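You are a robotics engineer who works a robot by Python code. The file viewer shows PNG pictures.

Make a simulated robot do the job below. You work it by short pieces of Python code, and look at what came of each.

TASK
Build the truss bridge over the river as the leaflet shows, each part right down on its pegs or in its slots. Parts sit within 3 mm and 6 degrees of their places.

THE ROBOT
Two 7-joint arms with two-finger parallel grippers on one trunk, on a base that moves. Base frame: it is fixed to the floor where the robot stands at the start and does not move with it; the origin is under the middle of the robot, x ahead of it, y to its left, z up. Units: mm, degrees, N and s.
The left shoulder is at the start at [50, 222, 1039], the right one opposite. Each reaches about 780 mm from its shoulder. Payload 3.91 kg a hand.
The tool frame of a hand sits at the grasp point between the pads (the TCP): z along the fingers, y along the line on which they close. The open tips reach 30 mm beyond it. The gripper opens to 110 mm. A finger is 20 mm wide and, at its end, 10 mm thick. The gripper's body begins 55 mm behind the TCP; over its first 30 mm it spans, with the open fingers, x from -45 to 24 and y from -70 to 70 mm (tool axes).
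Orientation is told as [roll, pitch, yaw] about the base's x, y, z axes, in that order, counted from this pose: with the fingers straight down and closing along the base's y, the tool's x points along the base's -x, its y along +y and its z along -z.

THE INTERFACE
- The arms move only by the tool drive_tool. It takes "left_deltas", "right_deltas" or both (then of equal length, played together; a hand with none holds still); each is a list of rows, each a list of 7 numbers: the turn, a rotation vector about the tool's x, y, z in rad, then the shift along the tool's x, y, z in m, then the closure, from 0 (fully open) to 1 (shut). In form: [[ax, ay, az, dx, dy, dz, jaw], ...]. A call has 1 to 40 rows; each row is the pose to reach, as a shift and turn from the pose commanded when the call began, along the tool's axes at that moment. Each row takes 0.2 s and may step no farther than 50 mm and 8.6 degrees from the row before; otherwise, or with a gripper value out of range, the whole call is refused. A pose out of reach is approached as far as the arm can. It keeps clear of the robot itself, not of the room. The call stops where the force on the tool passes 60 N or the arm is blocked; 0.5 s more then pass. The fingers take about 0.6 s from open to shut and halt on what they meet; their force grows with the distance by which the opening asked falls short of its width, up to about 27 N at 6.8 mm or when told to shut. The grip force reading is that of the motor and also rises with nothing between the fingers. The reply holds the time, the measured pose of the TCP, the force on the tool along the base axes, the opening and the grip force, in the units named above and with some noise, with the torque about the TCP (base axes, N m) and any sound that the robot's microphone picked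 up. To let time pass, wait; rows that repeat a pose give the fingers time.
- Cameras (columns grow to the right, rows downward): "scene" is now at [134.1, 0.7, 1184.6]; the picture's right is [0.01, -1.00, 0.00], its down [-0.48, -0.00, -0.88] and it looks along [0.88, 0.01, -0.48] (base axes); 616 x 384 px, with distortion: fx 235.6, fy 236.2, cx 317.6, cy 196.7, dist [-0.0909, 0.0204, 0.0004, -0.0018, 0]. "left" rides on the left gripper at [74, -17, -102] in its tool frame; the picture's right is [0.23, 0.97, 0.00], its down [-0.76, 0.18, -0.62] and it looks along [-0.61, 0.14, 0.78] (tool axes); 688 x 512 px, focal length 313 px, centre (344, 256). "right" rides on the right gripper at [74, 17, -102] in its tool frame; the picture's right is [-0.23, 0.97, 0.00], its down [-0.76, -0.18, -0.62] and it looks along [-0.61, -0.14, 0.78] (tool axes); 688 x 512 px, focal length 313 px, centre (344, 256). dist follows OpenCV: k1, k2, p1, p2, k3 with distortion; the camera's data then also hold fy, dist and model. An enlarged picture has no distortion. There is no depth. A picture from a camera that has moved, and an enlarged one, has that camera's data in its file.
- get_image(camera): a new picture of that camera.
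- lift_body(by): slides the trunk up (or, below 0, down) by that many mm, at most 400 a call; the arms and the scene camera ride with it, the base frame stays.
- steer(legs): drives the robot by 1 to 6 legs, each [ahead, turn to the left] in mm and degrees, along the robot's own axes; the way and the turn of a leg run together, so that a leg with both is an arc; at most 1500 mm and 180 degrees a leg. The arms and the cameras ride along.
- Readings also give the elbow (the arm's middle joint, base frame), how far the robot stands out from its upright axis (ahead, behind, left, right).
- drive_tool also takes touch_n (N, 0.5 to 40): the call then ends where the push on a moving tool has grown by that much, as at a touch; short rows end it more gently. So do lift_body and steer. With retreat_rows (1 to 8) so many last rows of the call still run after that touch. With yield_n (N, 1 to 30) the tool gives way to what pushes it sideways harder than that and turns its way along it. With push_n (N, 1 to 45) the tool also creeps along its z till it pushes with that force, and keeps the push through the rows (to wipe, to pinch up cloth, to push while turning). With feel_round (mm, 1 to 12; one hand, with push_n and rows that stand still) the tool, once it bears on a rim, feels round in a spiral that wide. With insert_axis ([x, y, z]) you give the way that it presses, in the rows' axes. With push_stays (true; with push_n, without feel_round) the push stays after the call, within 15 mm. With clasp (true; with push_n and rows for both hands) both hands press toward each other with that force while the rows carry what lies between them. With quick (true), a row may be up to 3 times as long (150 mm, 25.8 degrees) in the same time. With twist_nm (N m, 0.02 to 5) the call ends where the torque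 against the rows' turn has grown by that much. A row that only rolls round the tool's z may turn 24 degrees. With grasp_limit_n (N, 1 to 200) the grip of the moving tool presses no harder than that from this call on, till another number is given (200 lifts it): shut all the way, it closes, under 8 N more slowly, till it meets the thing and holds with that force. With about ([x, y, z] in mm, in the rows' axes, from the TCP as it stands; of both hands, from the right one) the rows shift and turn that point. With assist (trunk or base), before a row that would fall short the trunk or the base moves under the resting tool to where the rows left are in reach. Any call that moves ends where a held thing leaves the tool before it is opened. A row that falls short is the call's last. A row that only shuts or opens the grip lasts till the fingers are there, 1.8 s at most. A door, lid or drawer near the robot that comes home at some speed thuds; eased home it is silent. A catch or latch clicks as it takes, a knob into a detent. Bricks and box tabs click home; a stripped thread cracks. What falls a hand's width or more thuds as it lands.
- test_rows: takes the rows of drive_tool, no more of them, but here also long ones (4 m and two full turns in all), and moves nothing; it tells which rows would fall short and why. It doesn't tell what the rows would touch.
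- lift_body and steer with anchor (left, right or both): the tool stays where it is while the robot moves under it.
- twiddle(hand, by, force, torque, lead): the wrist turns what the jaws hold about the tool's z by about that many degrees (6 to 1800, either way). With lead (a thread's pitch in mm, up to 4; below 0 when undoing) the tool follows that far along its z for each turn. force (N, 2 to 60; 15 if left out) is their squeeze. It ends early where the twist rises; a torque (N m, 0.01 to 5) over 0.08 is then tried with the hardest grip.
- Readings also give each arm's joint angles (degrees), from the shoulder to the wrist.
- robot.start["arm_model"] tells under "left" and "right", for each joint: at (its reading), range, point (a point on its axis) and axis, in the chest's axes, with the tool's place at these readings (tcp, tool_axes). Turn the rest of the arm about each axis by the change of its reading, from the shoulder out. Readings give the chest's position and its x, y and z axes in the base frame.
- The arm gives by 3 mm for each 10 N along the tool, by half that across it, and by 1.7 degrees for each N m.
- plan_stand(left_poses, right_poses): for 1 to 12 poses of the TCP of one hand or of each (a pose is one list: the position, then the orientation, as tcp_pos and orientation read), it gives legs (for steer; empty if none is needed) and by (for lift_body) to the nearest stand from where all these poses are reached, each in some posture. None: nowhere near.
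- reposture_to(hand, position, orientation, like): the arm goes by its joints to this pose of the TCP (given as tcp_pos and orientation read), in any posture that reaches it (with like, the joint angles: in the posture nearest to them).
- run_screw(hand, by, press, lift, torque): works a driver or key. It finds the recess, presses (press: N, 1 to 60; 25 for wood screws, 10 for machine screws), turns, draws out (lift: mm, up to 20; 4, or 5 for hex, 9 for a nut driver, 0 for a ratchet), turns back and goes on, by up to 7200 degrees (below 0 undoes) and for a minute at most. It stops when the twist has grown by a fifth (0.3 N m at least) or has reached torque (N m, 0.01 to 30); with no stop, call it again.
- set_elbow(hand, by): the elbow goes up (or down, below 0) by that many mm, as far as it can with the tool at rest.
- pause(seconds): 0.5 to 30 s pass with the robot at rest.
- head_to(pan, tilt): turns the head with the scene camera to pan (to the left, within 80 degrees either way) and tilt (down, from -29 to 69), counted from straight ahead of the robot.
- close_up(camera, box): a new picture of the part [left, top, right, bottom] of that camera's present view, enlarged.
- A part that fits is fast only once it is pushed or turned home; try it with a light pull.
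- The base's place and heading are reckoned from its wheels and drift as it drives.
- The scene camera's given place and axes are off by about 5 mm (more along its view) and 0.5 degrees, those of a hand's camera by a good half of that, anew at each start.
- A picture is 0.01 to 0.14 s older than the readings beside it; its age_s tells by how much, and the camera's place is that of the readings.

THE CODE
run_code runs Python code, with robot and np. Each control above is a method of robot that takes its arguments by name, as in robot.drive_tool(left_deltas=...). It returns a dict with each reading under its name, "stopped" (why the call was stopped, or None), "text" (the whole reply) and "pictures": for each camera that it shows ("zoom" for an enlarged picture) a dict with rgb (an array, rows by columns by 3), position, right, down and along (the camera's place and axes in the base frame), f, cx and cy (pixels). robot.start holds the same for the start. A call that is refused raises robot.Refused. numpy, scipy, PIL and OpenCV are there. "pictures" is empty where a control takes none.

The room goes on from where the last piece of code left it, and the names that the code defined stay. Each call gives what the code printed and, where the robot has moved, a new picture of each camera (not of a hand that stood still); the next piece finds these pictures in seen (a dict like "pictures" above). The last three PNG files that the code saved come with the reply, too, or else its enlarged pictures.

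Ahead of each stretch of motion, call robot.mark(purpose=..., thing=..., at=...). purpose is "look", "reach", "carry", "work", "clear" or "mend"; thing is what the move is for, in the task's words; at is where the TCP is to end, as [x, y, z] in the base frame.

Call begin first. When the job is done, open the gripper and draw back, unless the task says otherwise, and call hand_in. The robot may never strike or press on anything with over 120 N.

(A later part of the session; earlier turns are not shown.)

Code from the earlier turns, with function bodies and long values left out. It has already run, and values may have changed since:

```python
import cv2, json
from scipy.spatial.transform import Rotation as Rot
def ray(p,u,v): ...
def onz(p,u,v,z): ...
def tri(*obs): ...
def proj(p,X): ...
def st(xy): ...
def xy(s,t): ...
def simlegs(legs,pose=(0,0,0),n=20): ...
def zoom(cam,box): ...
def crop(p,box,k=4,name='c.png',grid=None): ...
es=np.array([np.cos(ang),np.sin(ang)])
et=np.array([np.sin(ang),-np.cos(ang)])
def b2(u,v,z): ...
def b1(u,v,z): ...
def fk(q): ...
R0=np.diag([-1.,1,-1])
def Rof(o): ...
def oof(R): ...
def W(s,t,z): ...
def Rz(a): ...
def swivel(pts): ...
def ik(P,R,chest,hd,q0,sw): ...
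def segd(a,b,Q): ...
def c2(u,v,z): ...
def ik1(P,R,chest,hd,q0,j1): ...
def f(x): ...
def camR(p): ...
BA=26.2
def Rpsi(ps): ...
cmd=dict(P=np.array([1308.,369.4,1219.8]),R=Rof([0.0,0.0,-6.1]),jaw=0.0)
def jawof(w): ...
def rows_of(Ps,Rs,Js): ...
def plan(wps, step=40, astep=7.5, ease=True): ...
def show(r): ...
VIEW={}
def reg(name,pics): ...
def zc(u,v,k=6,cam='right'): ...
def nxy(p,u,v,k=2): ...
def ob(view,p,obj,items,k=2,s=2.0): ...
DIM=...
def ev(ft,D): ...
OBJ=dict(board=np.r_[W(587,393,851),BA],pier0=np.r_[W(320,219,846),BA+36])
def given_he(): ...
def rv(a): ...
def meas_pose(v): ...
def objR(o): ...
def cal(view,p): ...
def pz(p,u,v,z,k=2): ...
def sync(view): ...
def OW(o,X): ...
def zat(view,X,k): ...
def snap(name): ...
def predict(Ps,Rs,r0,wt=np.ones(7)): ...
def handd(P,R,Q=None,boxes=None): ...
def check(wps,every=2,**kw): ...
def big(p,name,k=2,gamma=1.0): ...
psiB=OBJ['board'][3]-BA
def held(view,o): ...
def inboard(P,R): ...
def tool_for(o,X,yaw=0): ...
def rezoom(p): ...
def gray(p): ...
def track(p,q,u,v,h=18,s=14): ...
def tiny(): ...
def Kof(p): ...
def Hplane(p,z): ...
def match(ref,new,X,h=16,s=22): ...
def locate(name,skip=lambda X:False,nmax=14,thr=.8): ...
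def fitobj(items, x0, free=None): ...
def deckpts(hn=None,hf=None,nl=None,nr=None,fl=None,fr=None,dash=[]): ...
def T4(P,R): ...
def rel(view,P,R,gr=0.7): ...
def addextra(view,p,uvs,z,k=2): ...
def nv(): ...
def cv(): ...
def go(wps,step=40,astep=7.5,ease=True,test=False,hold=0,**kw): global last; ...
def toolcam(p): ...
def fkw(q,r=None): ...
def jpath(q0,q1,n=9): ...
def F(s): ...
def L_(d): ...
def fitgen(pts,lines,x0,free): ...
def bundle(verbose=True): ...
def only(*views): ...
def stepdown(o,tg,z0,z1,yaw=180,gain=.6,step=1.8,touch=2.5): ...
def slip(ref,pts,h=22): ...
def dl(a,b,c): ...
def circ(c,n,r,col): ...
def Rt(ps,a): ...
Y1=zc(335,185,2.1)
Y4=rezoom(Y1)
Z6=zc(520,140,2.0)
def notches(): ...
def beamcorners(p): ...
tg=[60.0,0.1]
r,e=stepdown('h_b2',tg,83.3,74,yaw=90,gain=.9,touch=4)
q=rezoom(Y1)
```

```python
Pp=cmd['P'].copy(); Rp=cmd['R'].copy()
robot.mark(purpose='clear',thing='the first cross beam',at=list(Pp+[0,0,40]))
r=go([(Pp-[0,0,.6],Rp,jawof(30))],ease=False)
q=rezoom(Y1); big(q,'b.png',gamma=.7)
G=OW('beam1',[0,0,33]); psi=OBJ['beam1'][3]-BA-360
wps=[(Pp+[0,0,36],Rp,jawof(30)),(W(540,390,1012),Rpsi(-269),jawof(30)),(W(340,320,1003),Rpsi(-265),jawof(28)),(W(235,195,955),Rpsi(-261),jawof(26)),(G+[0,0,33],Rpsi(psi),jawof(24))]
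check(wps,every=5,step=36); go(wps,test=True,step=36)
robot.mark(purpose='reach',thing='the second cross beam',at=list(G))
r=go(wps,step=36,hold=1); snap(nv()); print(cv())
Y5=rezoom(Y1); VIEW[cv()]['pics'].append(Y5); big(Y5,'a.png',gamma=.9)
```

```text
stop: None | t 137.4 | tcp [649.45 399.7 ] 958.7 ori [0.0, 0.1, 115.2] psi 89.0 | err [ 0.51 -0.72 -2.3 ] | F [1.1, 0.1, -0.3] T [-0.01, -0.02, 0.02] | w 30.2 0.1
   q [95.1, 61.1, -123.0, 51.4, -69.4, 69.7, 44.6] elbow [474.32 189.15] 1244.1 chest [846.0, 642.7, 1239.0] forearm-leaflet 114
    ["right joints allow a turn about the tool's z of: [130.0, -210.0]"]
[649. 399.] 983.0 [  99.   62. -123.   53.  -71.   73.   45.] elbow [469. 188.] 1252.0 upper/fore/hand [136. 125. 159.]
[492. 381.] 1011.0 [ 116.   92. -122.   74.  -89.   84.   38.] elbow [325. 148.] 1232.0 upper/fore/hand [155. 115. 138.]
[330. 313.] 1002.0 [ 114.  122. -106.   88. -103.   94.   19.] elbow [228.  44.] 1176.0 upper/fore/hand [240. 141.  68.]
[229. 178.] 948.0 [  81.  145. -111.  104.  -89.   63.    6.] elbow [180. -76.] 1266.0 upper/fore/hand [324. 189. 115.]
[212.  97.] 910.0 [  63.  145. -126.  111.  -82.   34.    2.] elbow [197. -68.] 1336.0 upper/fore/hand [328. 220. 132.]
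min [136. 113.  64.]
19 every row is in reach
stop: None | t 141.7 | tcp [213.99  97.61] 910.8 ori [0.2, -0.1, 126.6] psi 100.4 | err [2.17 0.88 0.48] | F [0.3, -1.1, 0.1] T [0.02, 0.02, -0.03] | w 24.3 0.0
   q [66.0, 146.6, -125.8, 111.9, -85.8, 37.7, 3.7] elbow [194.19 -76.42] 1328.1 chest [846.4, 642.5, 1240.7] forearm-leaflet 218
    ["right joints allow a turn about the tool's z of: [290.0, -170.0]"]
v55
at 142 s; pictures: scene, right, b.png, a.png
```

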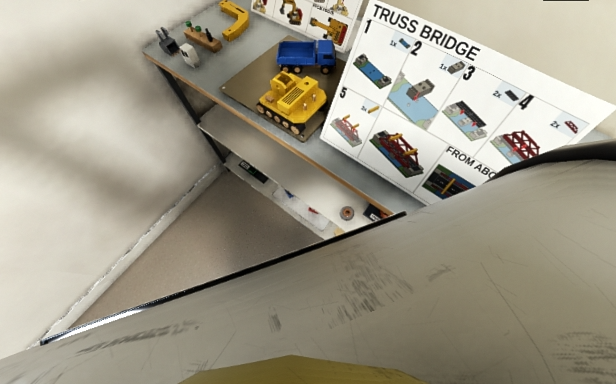

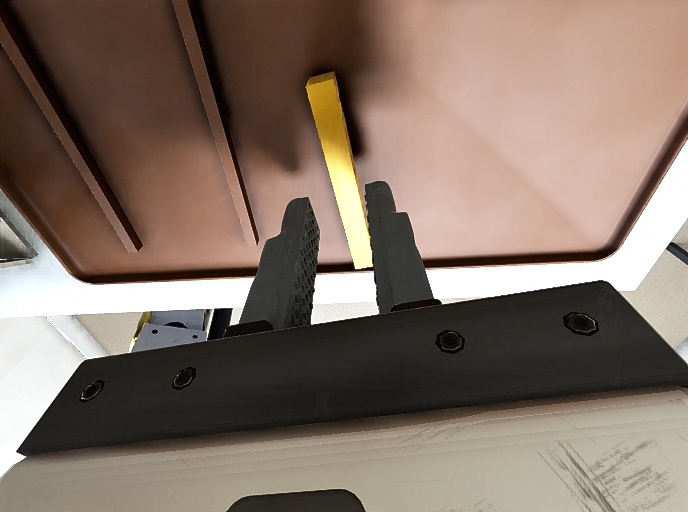

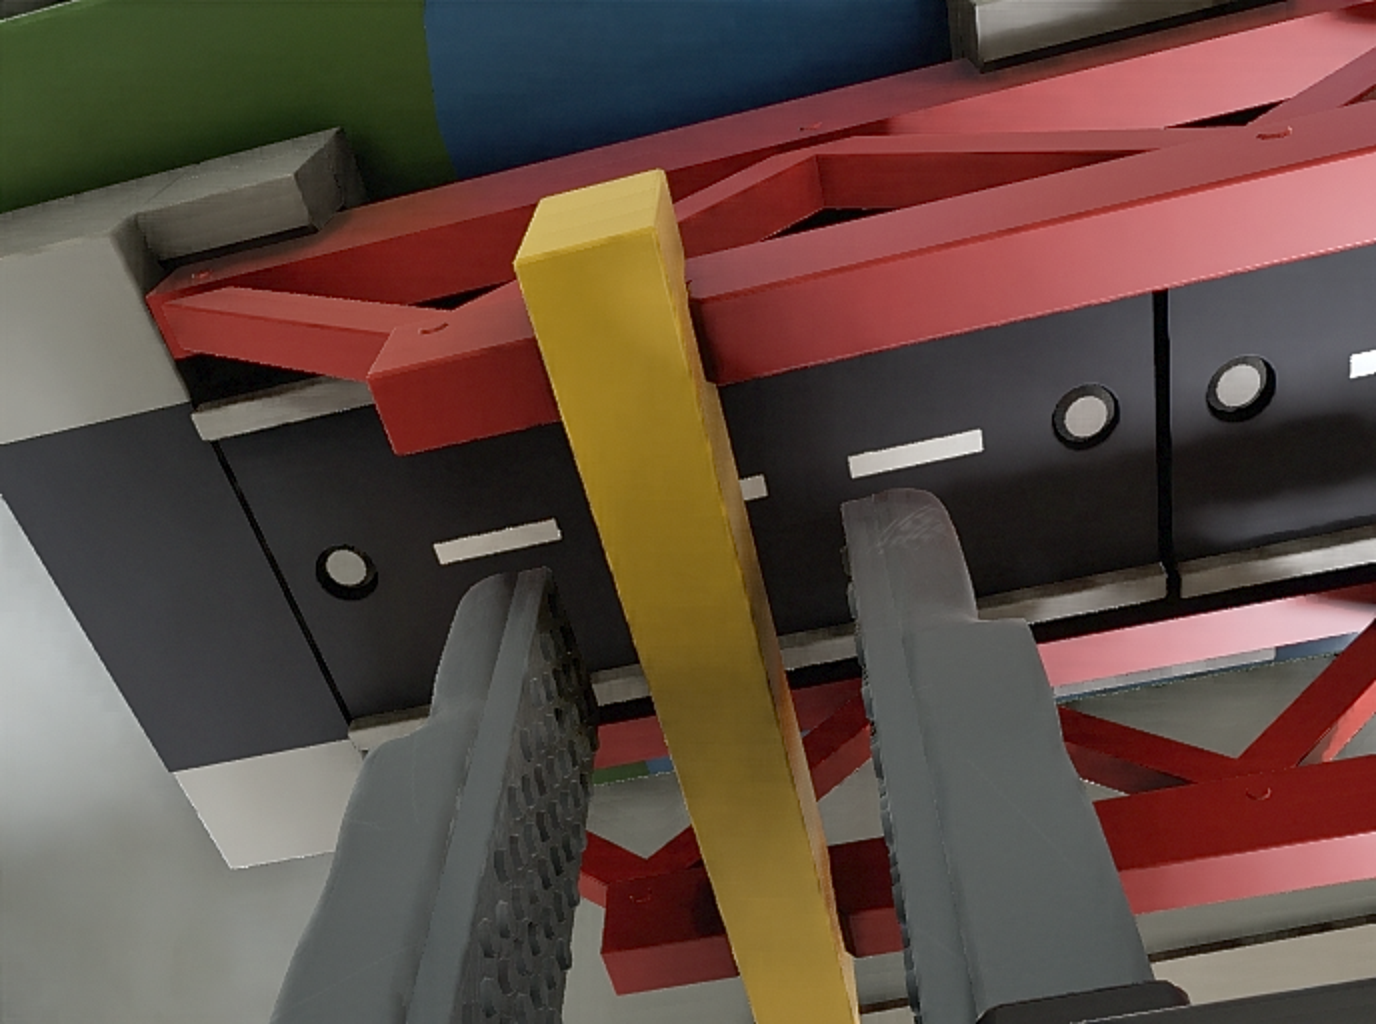

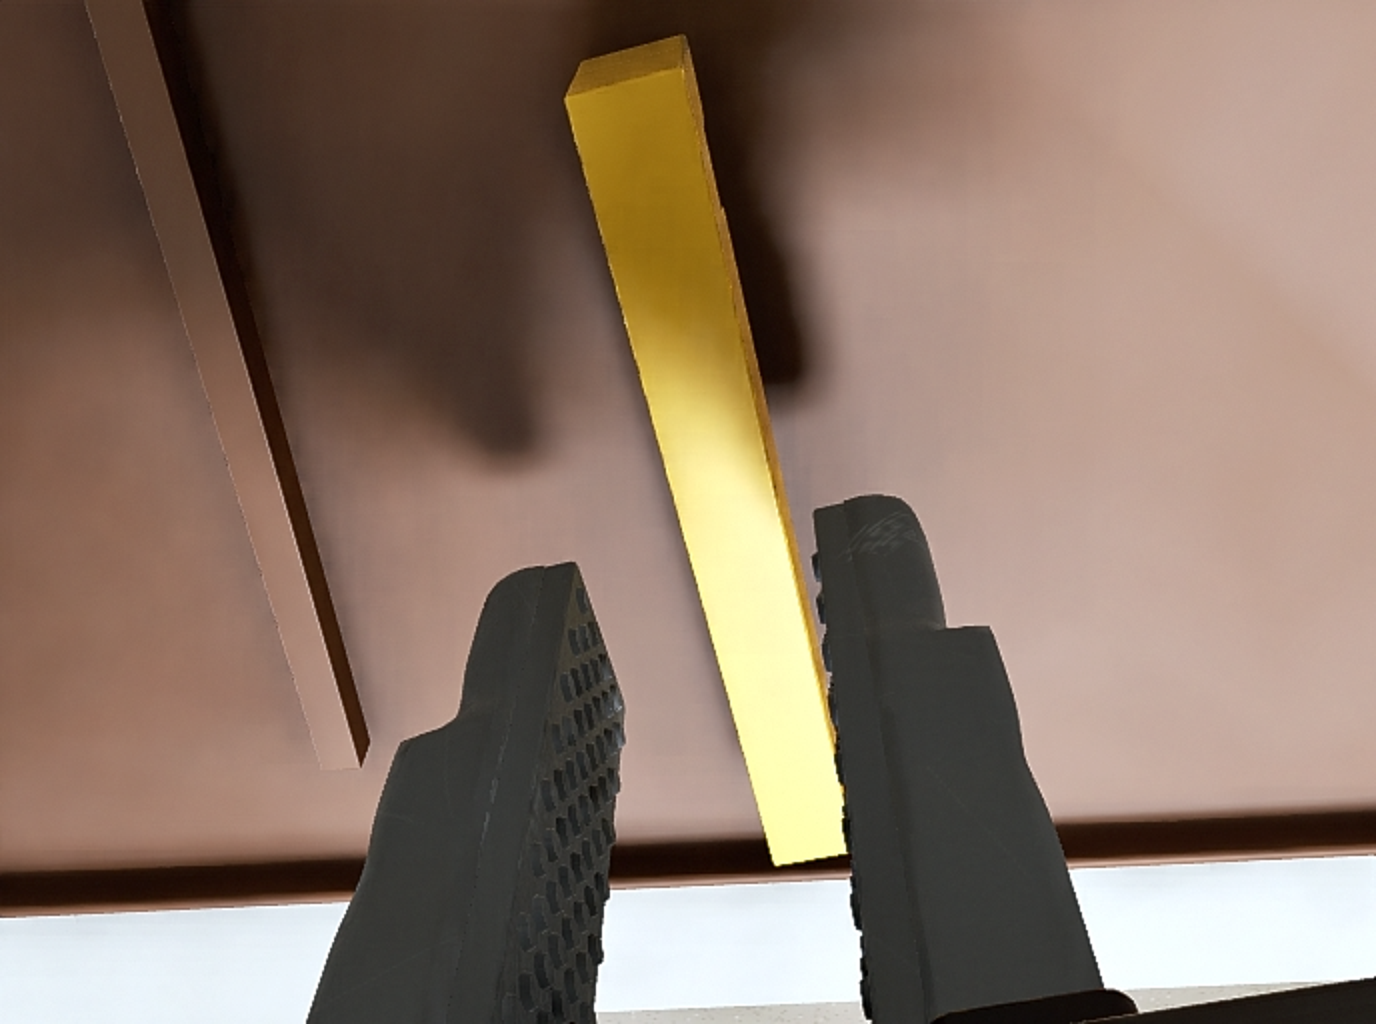

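```python
ob('v55',Y5,'beam1',L_({'-bl,-bw,0':(582,61),'-bl,bw,0':(686,34),'-bl,bw,bz':(681,67),'-bl,-bw,bz':(564,98),'bl,-bw,bz':(773,867)}),s=2.5)
bundle(False); print(st(OBJ['beam1']),OBJ['beam1'][2],OBJ['beam1'][3]-BA)
G=OW('beam1',[0,0,33]); psi=OBJ['beam1'][3]-BA-360
P,R=rel('v55',G,Rpsi(psi),gr=.5); P[:2]=.6*P[:2]+.4*cmd['P'][:2]
r=go([(P,R,jawof(22))],step=11); snap(nv())
Pm,Rm=meas_pose(VIEW[cv()]); d=objR(OBJ['beam1']).T@(Pm-G); print('off',d)
assert not r['stopped'] and abs(r['right_wrist_force'][2])<3
Pg=cmd['P']-objR(OBJ['beam1'])@[0,d[1]*.4,0]; Rg=cmd['R'].copy()
r=go([(Pg,Rg,1)],ease=False); snap(nv()); Y6=rezoom(Y1); vg=cv(); print(vg,beamcorners(Y6)); big(Y6,'a.png',gamma=.8)
P=OW('board',[-60,0,99+33]);R=Rpsi(psiB-270)
wps=[(Pg+[0,0,25],Rg,1),(W(235,200,960),Rpsi(-261),1),(W(335,330,1005),Rpsi(-266),1),(W(490,389,1003),R,1),(P,R,1)]
check(wps+[(P-[0,0,23],R,1)],every=3,step=30)
```

```text
rms 0.53 HE [-2.64  0.97  5.32 -0.09  0.01 -0.01] sd [0.21 0.17 0.38 0.04 0.04 0.05] th [ 71.47  17.79 -97.08]
  bad ('v1', 'board', ('-xo', 'wa', 'H2-.3')) [-1.96  1.19]
  bad ('v50', 'board', ('L', '-Wd', 0)) [-1.01  1.99]
  bad ('v51', 'pA', ('-te', '-tw', 'tz0')) [-2.89 -1.08]
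[211.79  97.5 ] 844.4026950242128 100.41027561865495
stop: None | t 142.9 | tcp [210.06  97.45] 876.8 ori [0.2, -0.2, 126.6] psi 100.4 | err [ 0.15  0.02 -0.67] | F [-0.1, 0.1, 0.5] T [-0.01, 0.02, 0.02] | w 21.5 0.0
   q [64.4, 138.7, -132.9, 107.5, -82.9, 28.2, 3.7] elbow [195.45 -40.02] 1316.8 chest [844.9, 642.5, 1239.8] forearm-leaflet 216
    ["right joints allow a turn about the tool's z of: [290.0, -170.0]"]
off [ 0.66  1.57 -0.56]
stop: None | t 143.5 | tcp [211.39  97.  ] 876.5 ori [0.2, -0.1, 126.6] psi 100.4 | err [ 0.64  0.64 -0.97] | F [-0.8, -0.9, 2.5] T [-0.01, 0.01, 0.02] | w 11.4 26.6
   q [62.7, 137.5, -133.0, 107.7, -81.6, 26.4, 3.7] elbow [198.14 -32.34] 1320.6 chest [844.9, 642.8, 1239.4] forearm-leaflet 215
    ["right joints allow a turn about the tool's z of: [290.0, -170.0]"]
v57 (np.int64(60), np.int64(230), np.float64(303.7), np.float64(154.5))
[211.  97.] 893.0 [  61.  140. -130.  110.  -80.   29.    2.] elbow [199. -45.] 1334.0 upper/fore/hand [325. 219. 134.]
[222. 155.] 944.0 [  57.  140. -115.  107.  -72.   40.    1.] elbow [207. -36.] 1350.0 upper/fore/hand [325. 199. 120.]
[252. 236.] 975.0 [  55.  131. -102.   97.  -67.   51.    5.] elbow [221.   9.] 1341.0 upper/fore/hand [309. 176.  98.]
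[306. 306.] 1001.0 [ 51. 121. -88.  87. -66.  61.  13.] elbow [244.  58.] 1326.0 upper/fore/hand [281. 169.  73.]
[374. 353.] 1005.0 [ 48. 109. -75.  79. -71.  68.  23.] elbow [274. 102.] 1298.0 upper/fore/hand [241. 155. 109.]
[459. 385.] 1004.0 [ 48.  95. -62.  72. -82.  78.  35.] elbow [315. 142.] 1252.0 upper/fore/hand [177. 128. 143.]
[530. 390.] 975.0 [ 50.  83. -59.  68. -91.  80.  43.] elbow [359. 163.] 1213.0 upper/fore/hand [117.  89. 150.]
[530. 390.] 959.0 [ 49.  82. -60.  67. -91.  78.  42.] elbow [361. 164.] 1209.0 upper/fore/hand [112.  82. 154.]
min [112.  82.  73.]
at 144 s; pictures: scene, right, a.png
```

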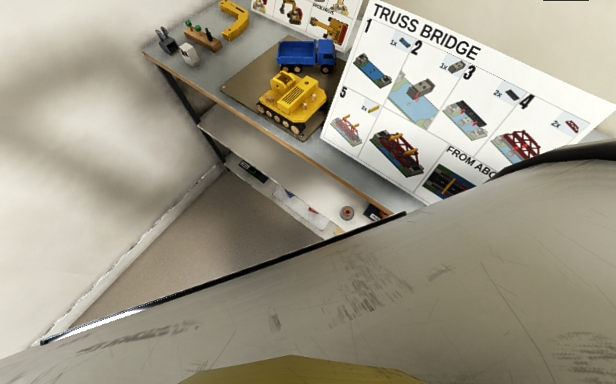

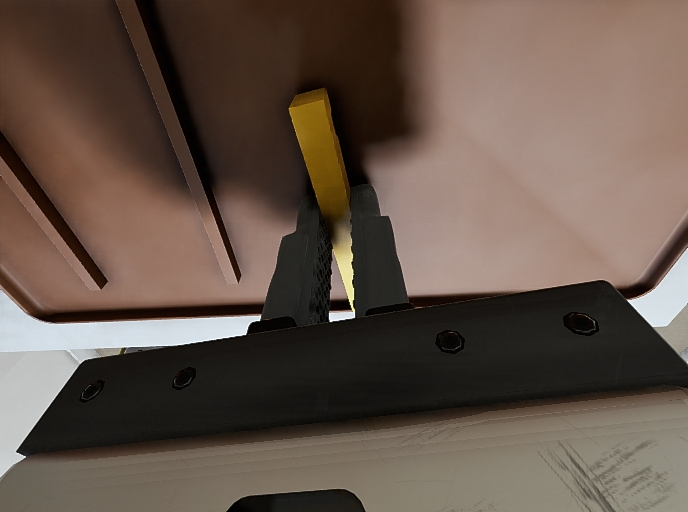

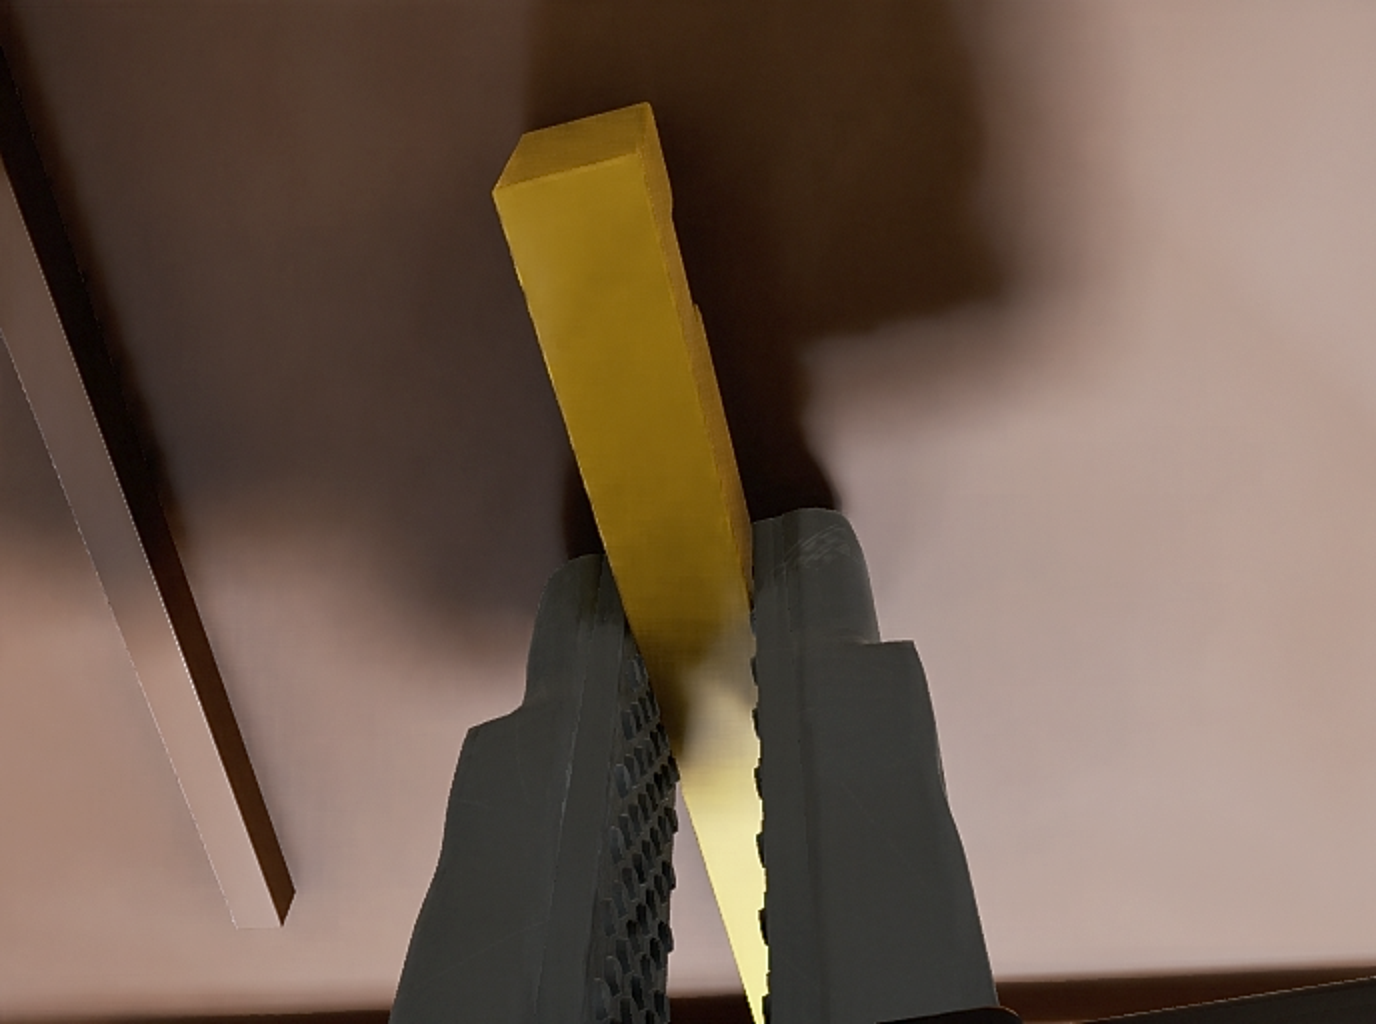

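```python
y6=toolcam(Y6); Pm,Rm=meas_pose(VIEW['v57']); Rr=(Rm@R0).T@objR(OBJ['beam1']); t_=(Rm@R0).T@(OBJ['beam1'][:3]-Pm); rr=Rot.from_matrix(Rr).as_rotvec(degrees=True); print(t_,rr)
H1_=fitgen([(y6,k,v) for k,v in {'-bl,-bw,0':(523,135),'-bl,bw,0':(650,101),'-bl,bw,bz':(640,152),'-bl,-bw,bz':(492,192)}.items()],[(y6,'-bl,-bw,bz','bl,-bw,bz',[(604,545),(756,1010)])],[*t_,0,0,rr[1]],[0,1,3,4]); print(H1_); OBJ['h_b1']=H1_
tg=[-59.7,0.1]
P,R=tool_for('h_b1',tg+[99],90.2)
wps=[(Pg+np.r_[3*et,25],Rg,1),(W(235,200,960),Rpsi(-261),1),(W(335,330,1005),Rpsi(-266),1),(W(485,389,1005),R,1),(P+np.r_[-8*es,8],R,1),(P,R,1)]
go(wps,test=True,step=28)
robot.mark(purpose='carry',thing='the second cross beam',at=list(P-[0,0,22]))
r=go(wps,step=28,hold=1); snap(nv()); print(cv())
Y7=rezoom(Y1); Z7=zc(160,190,2.2); Z8=zc(440,135,2.0); VIEW[cv()]['pics']+=[Y7,Z7,Z8]; big(Y7,'a.png',gamma=.7);big(Z7,'b.png',gamma=.7);big(Z8,'c.png',gamma=.7)
```

```text
[ -0.32  -0.25 -31.41] [-0.21  0.05 -0.03]
fit res [-0.7 -0.2  0.4 -0.2 -0.7  1.1 -0.1 -0.5  1.7 -0.5]
[  0.28   0.49 -31.41   0.1   -0.05   0.05]
20 every row is in reach
stop: None | t 147.9 | tcp [530.58 392.59] 979.0 ori [0.1, 0.2, 114.9] psi 88.7 | err [ 0.53 -2.42 -1.2 ] | F [0.0, 0.1, -0.5] T [-0.02, 0.01, 0.01] | w 11.4 27.3
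   q [35.6, 81.0, -39.5, 67.5, -95.6, 84.1, 42.2] elbow [357.47 162.75] 1202.4 chest [844.9, 642.5, 1240.2] forearm-leaflet 83
    ["right joints allow a turn about the tool's z of: [130.0, -210.0]"]
v58
at 148 s; pictures: scene, right, a.png, b.png, c.png
```

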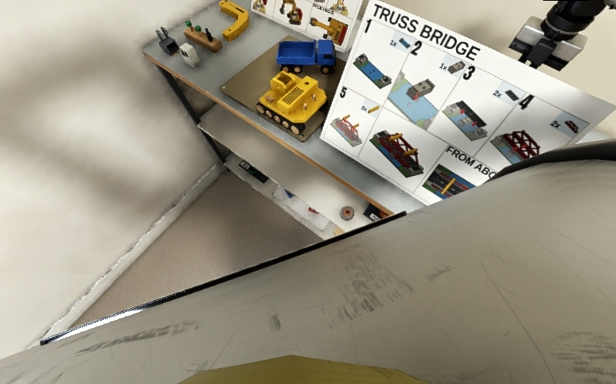

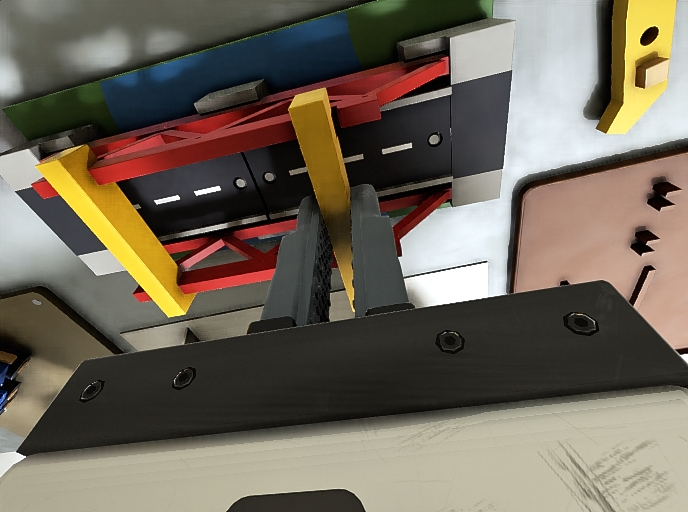

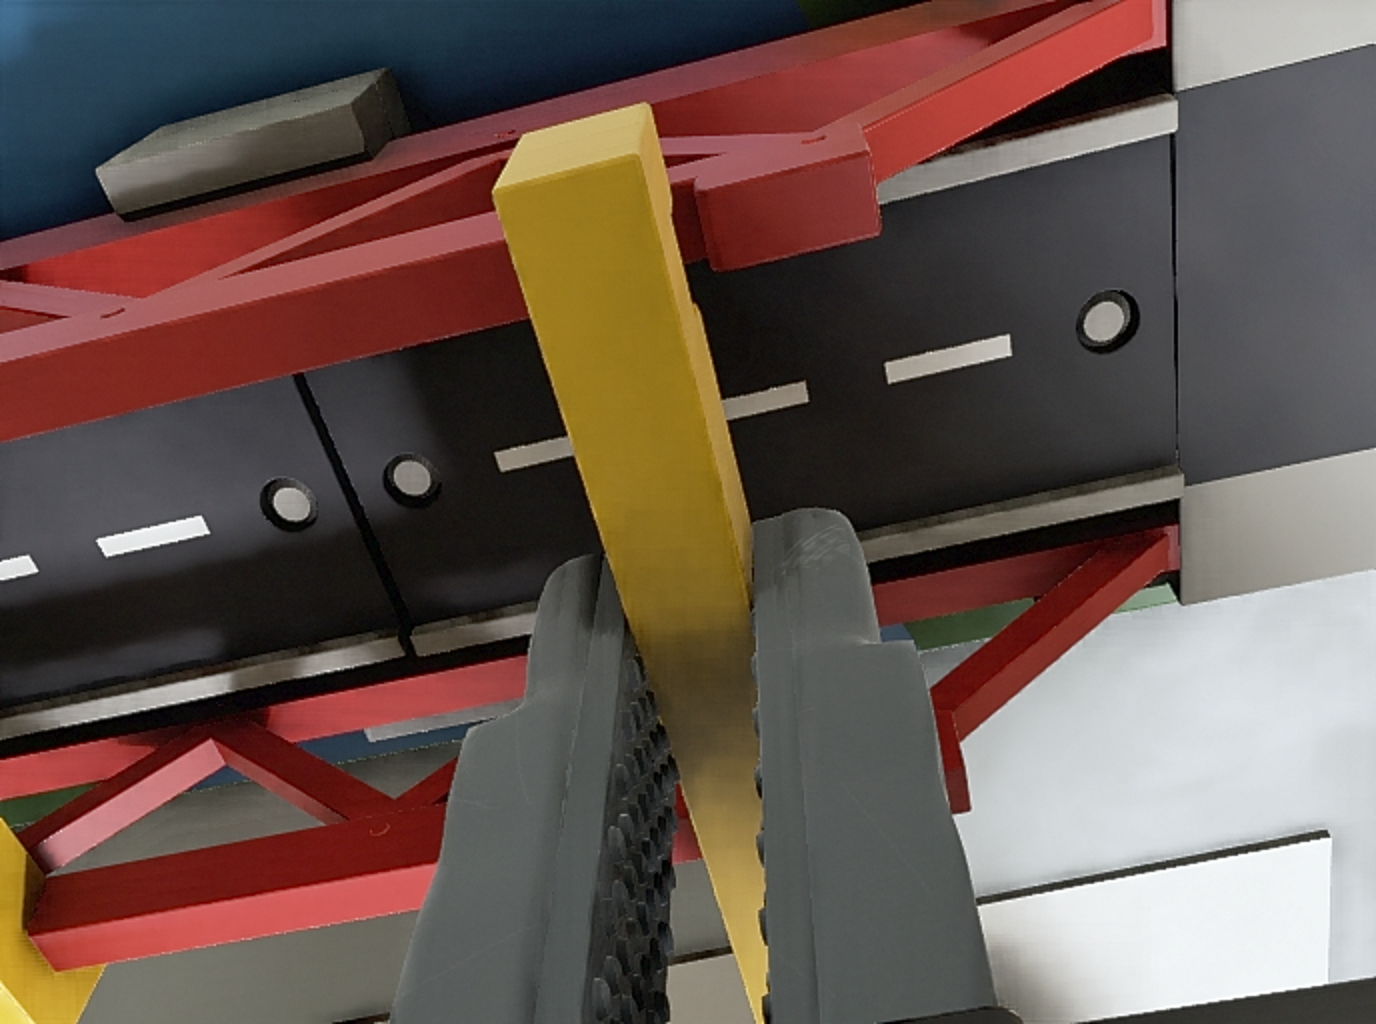

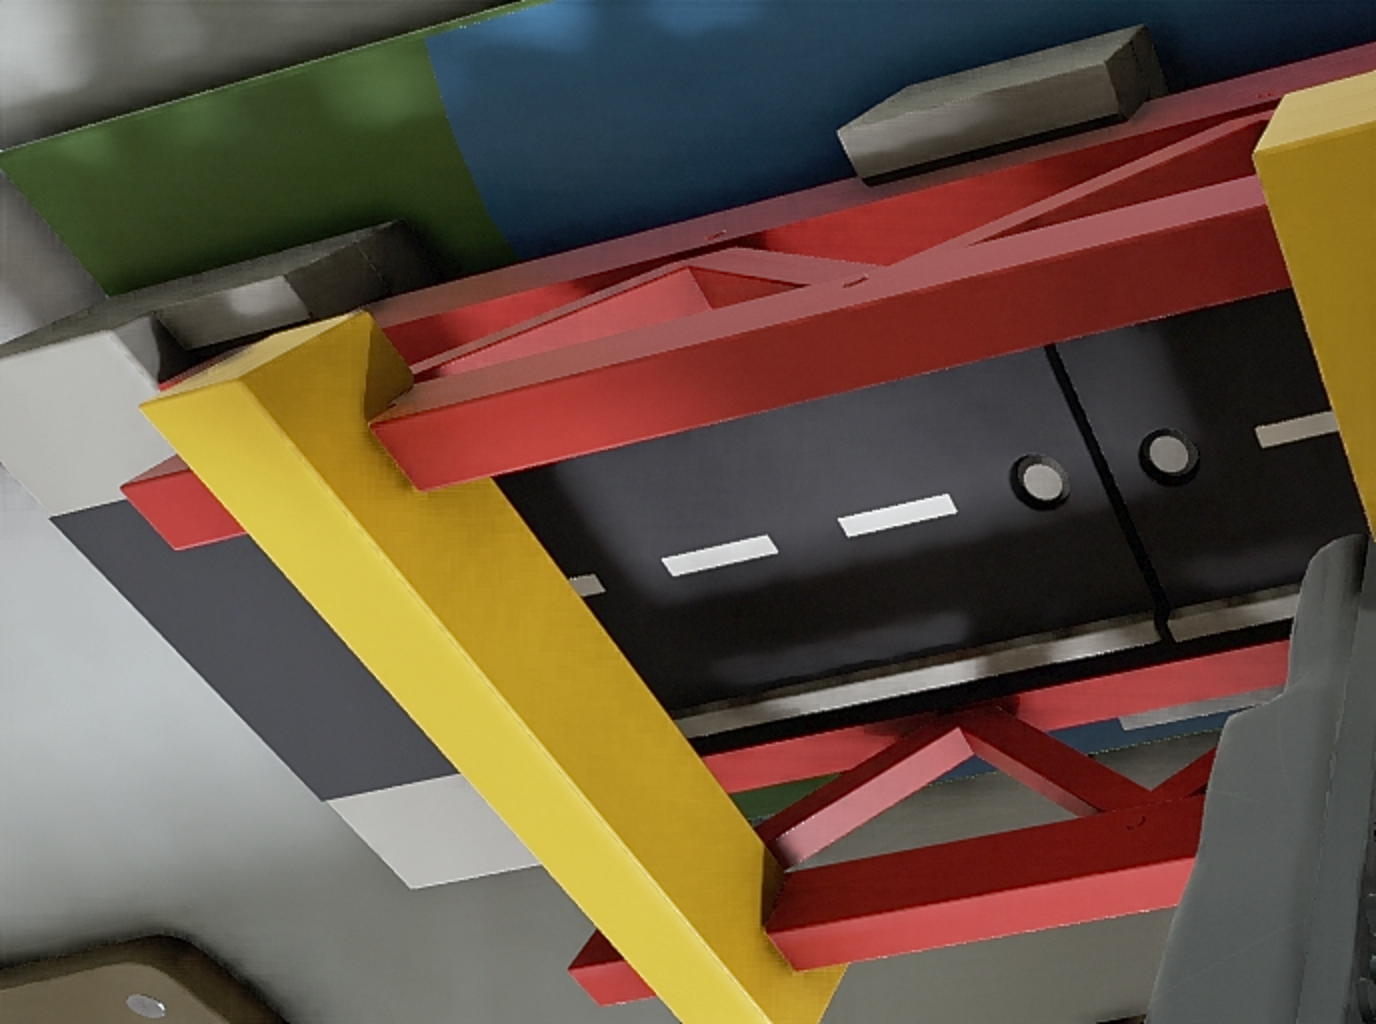

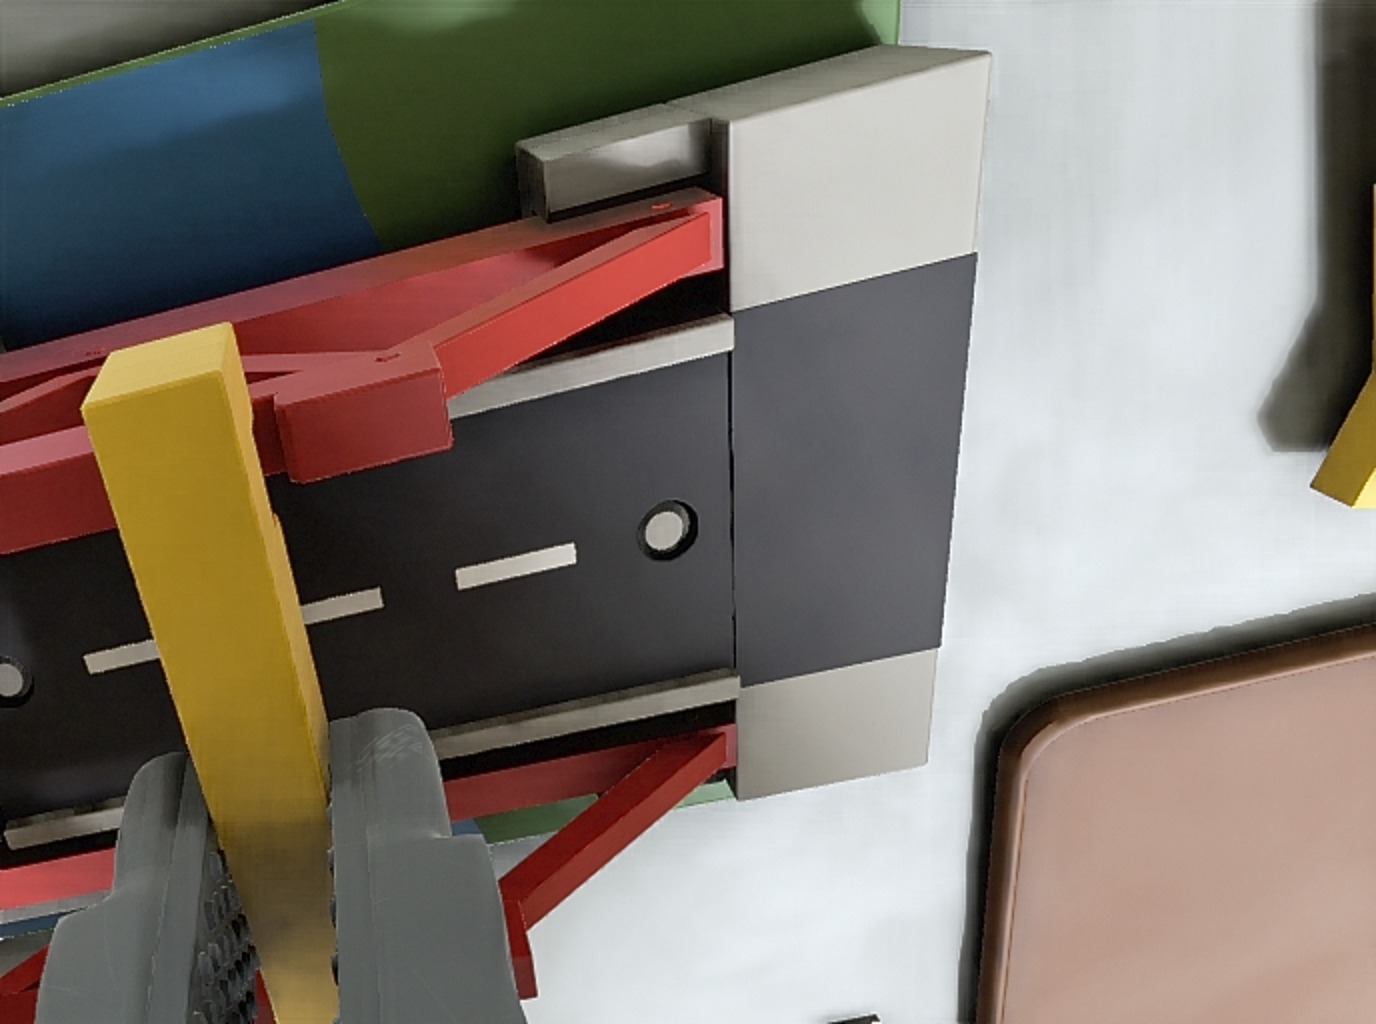

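```python
ob('v58',Z8,'board',L_({'-xp,0,Hp':(665,529),'-xo,-wr,H2':(977,252),'-xo,wr,H2':(941,646),'-xo,wa,H2-.3':(927,765),'-xo,-wa,H2-.3':(993,51),'rb,-ry,0':(315,19)}),s=2)
ob('v58',Z7,'board',L_({'xo,-wr,H2':(49,517),'xo,wr,H2':(322,801),'xo,wa,H2-.3':(410,889),'pp+px3,py3,Hp':(1043,480),'-pp+px3,py3,Hp':(1168,455)}),s=2)
OBJ['pB2']=OBJ['pB'].copy();OBJ['pA2']=OBJ['pA'].copy()
ob('v58',Y7,'pB2',L_({'-te,-tw,tz':(871,152),'-te,tw,tz':(881,235),'-no,tw,tz':(722,272)}),s=2.5)
ob('v58',Z8,'pB2',L_({'-tl,-tw,tb':(722,196),'-tl,tw,tb':(724,267)}),s=2.5)
ob('v58',Z7,'pB2',L_({'te,-tw,tz':(120,488),'te,tw,tz':(175,551),'ni,tw,tz':(423,492)}),s=2.5)
ob('v58',Y7,'pA2',L_({'-te,tw,tz':(971,811),'-te,-tw,tz0':(956,709)}),s=2.5)
ob('v58',Z7,'pA2',L_({'te,-tw,tz':(568,971),'te,tw,tz':(599,1007),'ni,tw,tz':(797,973)}),s=2.5)
ob('v58',Z8,'pA2',L_({'-tl,-tw,tb':(736,724)}),s=2.5)
bundle(False)
for o in ('pB2','pA2'): print(o,inboard(OBJ[o][:3],objR(OBJ[o])),[inboard(OW(o,[x,0,DIM['nz']]),np.eye(3))[0] for x in (59.85,-59.85)])
zt_=OBJ['board'][2]+13.9+DIM['tz']
for p,uv in [(Y7,(881,235)),(Y7,(871,152)),(Y7,(971,811))]: print(inboard(onz(cal('v58',p),uv[0]/2,uv[1]/2,zt_),np.eye(3))[0]+[DIM['te']-59.85,0,0])
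print(inboard(*held('v58','h_b1')))
addextra('v58',Y7,[(100,548),(207,525),(497,462),(807,392),(886,374),(1011,345)],35.7)
```

```text
rms 0.52 HE [-2.63  1.02  5.3  -0.09  0.01 -0.01] sd [0.21 0.17 0.38 0.03 0.04 0.05] th [ 71.46  17.8  -97.07]
  bad ('v1', 'board', ('-xo', 'wa', 'H2-.3')) [-1.91  1.2 ]
  bad ('v50', 'board', ('L', '-Wd', 0)) [-1.03  1.97]
  bad ('v51', 'pA', ('-te', '-tw', 'tz0')) [-2.83 -1.05]
pB2 (array([ -0.2 , -37.94,  13.67]), array([-0.25,  0.05,  0.01])) [array([ 59.71, -37.63,  82.28]), array([-59.99, -37.66,  82.39])]
pA2 (array([-1.07, 38.23, 13.81]), array([ 0.17, -0.12, -0.  ])) [array([58.64, 38.03, 82.61]), array([-61.06,  38.04,  82.36])]
[-59.89 -33.8   88.65]
[-60.09 -41.51  88.65]
[-60.73  41.57  88.65]
(array([-59.71,  -1.27,  98.28]), array([ 0.11,  0.18, 90.47]))
[42.39  0.44 35.7 ]
[23.89  0.56 35.7 ]
[-24.22   0.76  35.7 ]
[-72.58   0.56  35.7 ]
[-84.4    0.49  35.7 ]
[-102.71    0.31   35.7 ]
at 148 s; pictures: none, as the robot has not moved
```

```python
tg=[-60.4,0.2]; sk=only('v58')
def beamcorners(p):
    a=p['rgb'].astype(float); m=((a[...,0]>1.6*a[...,2]+8)&(a[...,1]>.55*a[...,0])&(a[...,0]>a[...,1])).astype(np.uint8); m[:35]=0;m[260:]=0;m[:,:220]=0;m[:,400:]=0
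    n,l,s,_=cv2.connectedComponentsWithStats(cv2.morphologyEx(m,cv2.MORPH_OPEN,np.ones((3,3)))); v,u=np.nonzero(l==1+s[1:,4].argmax()); return np.array([v.min(),u.min(),u.mean(),v.mean()])
b0=beamcorners(Y7); print(b0)
r,e=stepdown('h_b1',tg,95,91.3,yaw=90,gain=.85,step=2.5)
if not r['stopped'] and np.abs(e[0][:2]-tg).max()<1.0:
    r,e=stepdown('h_b1',tg,90,85,yaw=90,gain=.6); b=beamcorners(rezoom(Y1)); print(b)
    if not r['stopped'] and np.abs(e[0][:2]-tg).max()<1.1 and np.abs(b-b0).max()<3:
        r,e=stepdown('h_b1',tg,83.6,74,yaw=90,gain=.6,touch=4)
q=rezoom(Y1); print(beamcorners(q)); big(q,'a.png',gamma=.7)
```

```text
[ 51.   246.   309.09 159.11]
stop: None | t 148.8 | tcp [530.61 390.04] 972.4 ori [0.1, 0.2, 114.9] psi 88.7 | err [ 0.48 -1.01 -0.81] | F [0.6, -0.5, -1.0] T [0.02, 0.01, 0.04] | w 11.4 26.8
   q [34.6, 81.2, -39.8, 67.8, -95.0, 82.7, 42.5] elbow [357.43 162.84] 1200.6 chest [844.9, 642.5, 1240.2] forearm-leaflet 80
    ["right joints allow a turn about the tool's z of: [130.0, -210.0]"]
locate v59 [-0.28  0.22 -0.36  0.01 -0.02  0.03] res px [0.1 0.5 0.2 0.2 0.2 0.1 0.1 0.1 0.1 0.2 0.2 0.1 0.1 0.2 0.1]
(array([-59.85,   0.45,  91.84]), array([ 0.04,  0.17, 90.49]))
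stop: None | t 150.1 | tcp [530.07 389.33] 965.3 ori [0.1, 0.1, 114.9] psi 88.7 | err [-0.08 -0.34 -1.07] | F [-1.5, -0.7, 0.4] T [-0.01, -0.02, 0.03] | w 11.4 27.1
   q [34.1, 80.7, -40.1, 67.3, -95.1, 81.8, 42.3] elbow [359.48 161.17] 1200.8 chest [844.9, 642.5, 1240.2] forearm-leaflet 78
    ["right joints allow a turn about the tool's z of: [130.0, -210.0]"]
locate v60 [ 0.85 -0.12  0.23  0.01 -0.01 -0.04] res px [0.2 0.2 0.3 0.1 0.1 0.2 0.2 0.2 0.2 0.1 0.3 0.2 0.2 0.2 0.1]
(array([-59.97,   0.34,  84.46]), array([ 0.06,  0.12, 90.49]))
[ 51.   246.   308.98 159.18]
stop: stopped in row 6 (right hand): the force on the tool changed by as much as was asked; the commanded pose now lies on the row's line, as far along as the tool got | t 151.9 | tcp [529.93 389.15] 957.6 ori [0.1, 0.1, 114.9] psi 88.7 | err [-0.07 -0.06  0.01] | F [0.9, -0.5, 1.3] T [0.02, 0.03, -0.01] | w 11.4 27.8
   q [33.5, 80.3, -40.4, 66.9, -95.0, 80.9, 42.1] elbow [359.49 163.18] 1197.6 chest [844.8, 642.7, 1240.2] forearm-leaflet 74
    ["right joints allow a turn about the tool's z of: [130.0, -210.0]", "stopped in row 6 (right hand): the force on the tool changed by as much as was asked; the commanded pose now lies on the row's line, as far along as the tool got"]
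locate v61 [ 0.03 -0.17 -0.1   0.04 -0.03 -0.05] res px [0.  0.3 0.3 0.2 0.3 0.2 0.2 0.1 0.4 0.2 0.2 0.  0.  0.2 0. ]
(array([-60.55,   0.54,  77.64]), array([ 0.01,  0.13, 90.47]))
[ 51.   246.   308.7  159.36]
at 152 s; pictures: scene, right, a.png
```

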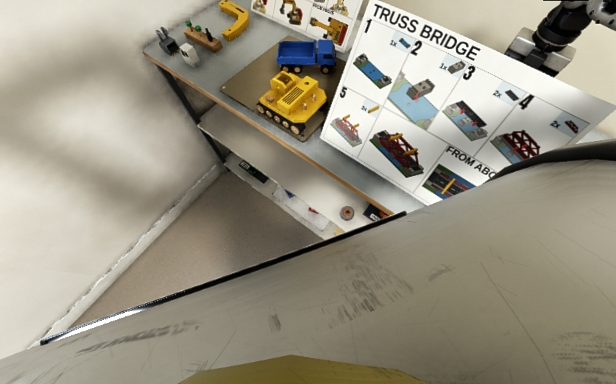

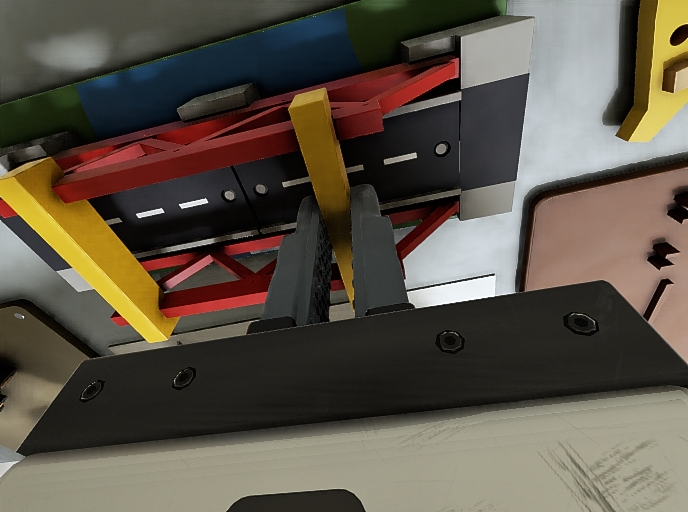

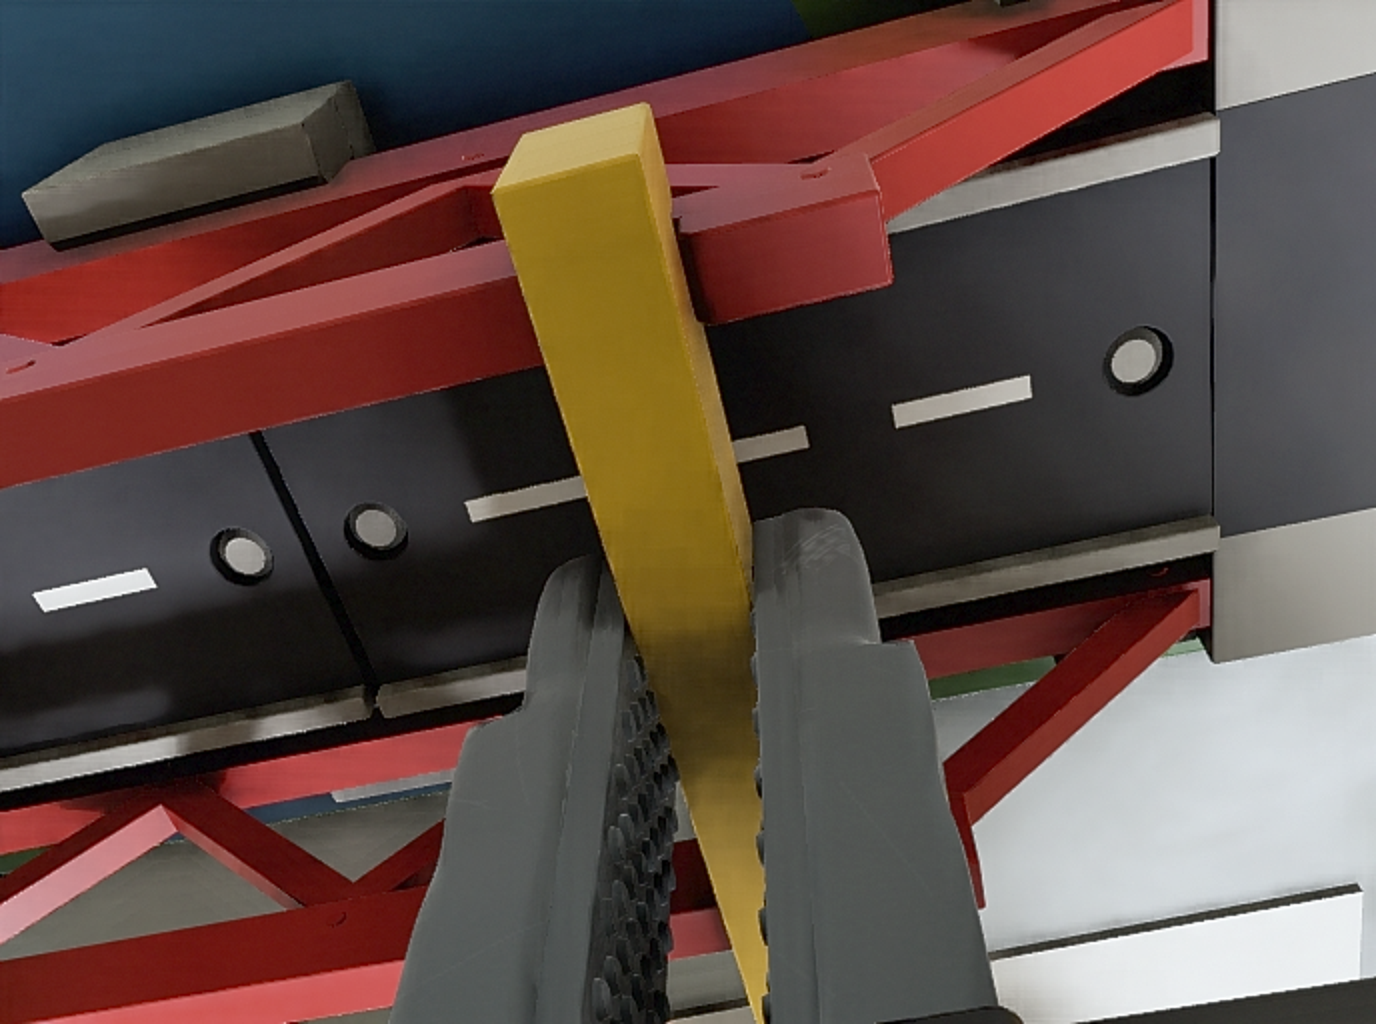

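```python
Pp=cmd['P'].copy(); Rp=cmd['R'].copy()
print(Pp, st(Pp) if True else None, cmd['jaw'])
wps=[(Pp+[0,0,45],Rp,jawof(40)),(W(520,385,1100),Rp,0)]
try:
    print(check(wps))
except Exception as e:
    print('err',e)
```

```text
[1141.37   -7.14  957.59] [530.02 389.13] 1.0
[530. 389.] 975.0 [ 35.  81. -40.  68. -95.  83.  43.] elbow [357. 161.] 1201.0 upper/fore/hand [109.  81. 149.]
[528. 388.] 1047.0 [ 42.  84. -36.  70. -96.  94.  43.] elbow [351. 161.] 1219.0 upper/fore/hand [126. 111. 145.]
[520. 385.] 1100.0 [ 48.  85. -33.  71. -99. 103.  43.] elbow [350. 161.] 1227.0 upper/fore/hand [134. 127. 147.]
min [109.  81. 145.]
None
at 152 s; pictures: none, as the robot has not moved
```

```python
end=W(520,385,1100)
robot.mark(purpose='clear',thing='the second cross beam',at=[float(x) for x in end])
go([(Pp-[0,0,.6],Rp,jawof(30))],ease=False)
go([(Pp+[0,0,45],Rp,jawof(40)),(end,Rp,0)])
```

```text
stop: None | t 152.5 | tcp [529.14 390.32] 957.5 ori [0.1, 0.1, 114.9] psi 88.7 | err [-0.27 -1.46  0.51] | F [0.0, 0.7, 0.4] T [-0.01, -0.04, -0.03] | w 30.1 0.1
   q [33.4, 80.3, -40.4, 66.8, -95.0, 80.7, 42.1] elbow [359.49 163.18] 1197.6 chest [844.9, 642.5, 1240.2] forearm-leaflet 74
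    ["right joints allow a turn about the tool's z of: [130.0, -210.0]"]
stop: None | t 154.1 | tcp [519.94 385.68] 1101.7 ori [0.3, -0.1, 114.5] psi 88.3 | err [ 0.25 -0.64  1.7 ] | F [0.1, 0.8, -1.0] T [0.03, 0.02, -0.02] | w 110.0 0.0
   q [47.5, 84.6, -32.0, 71.0, -99.0, 103.7, 42.8] elbow [351.83 161.08] 1224.8 chest [845.0, 642.5, 1240.2] forearm-leaflet 125
    ["right joints allow a turn about the tool's z of: [130.0, -210.0]"]
at 154 s; pictures: scene, right
```

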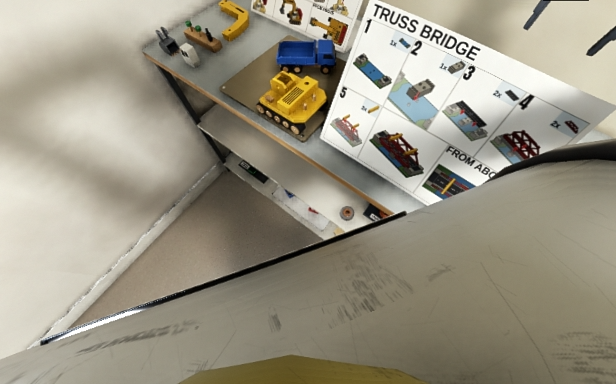

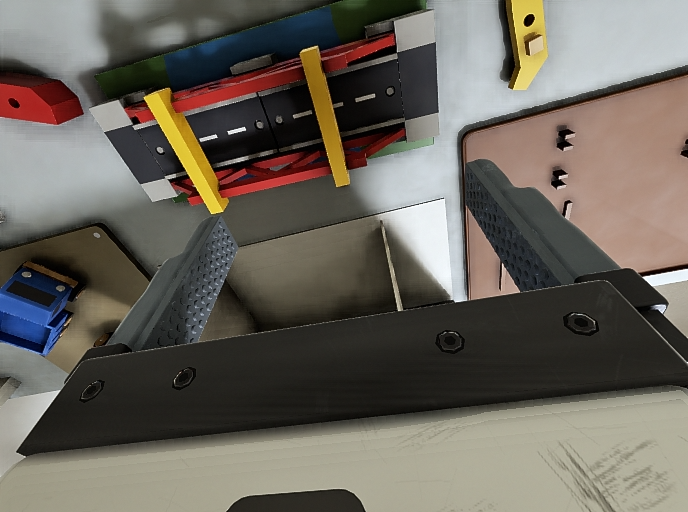

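```python
r1=robot.close_up(camera='right',box=[80,0,450,275])
r2=robot.close_up(camera='right',box=[100,75,300,225])
r3=robot.close_up(camera='scene',box=[310,0,616,210])
big(r1['pictures']['zoom'],'a.png'); big(r2['pictures']['zoom'],'b.png'); big(r3['pictures']['zoom'],'c.png')
```

```text
at 154 s; pictures: a.png, b.png, c.png
```

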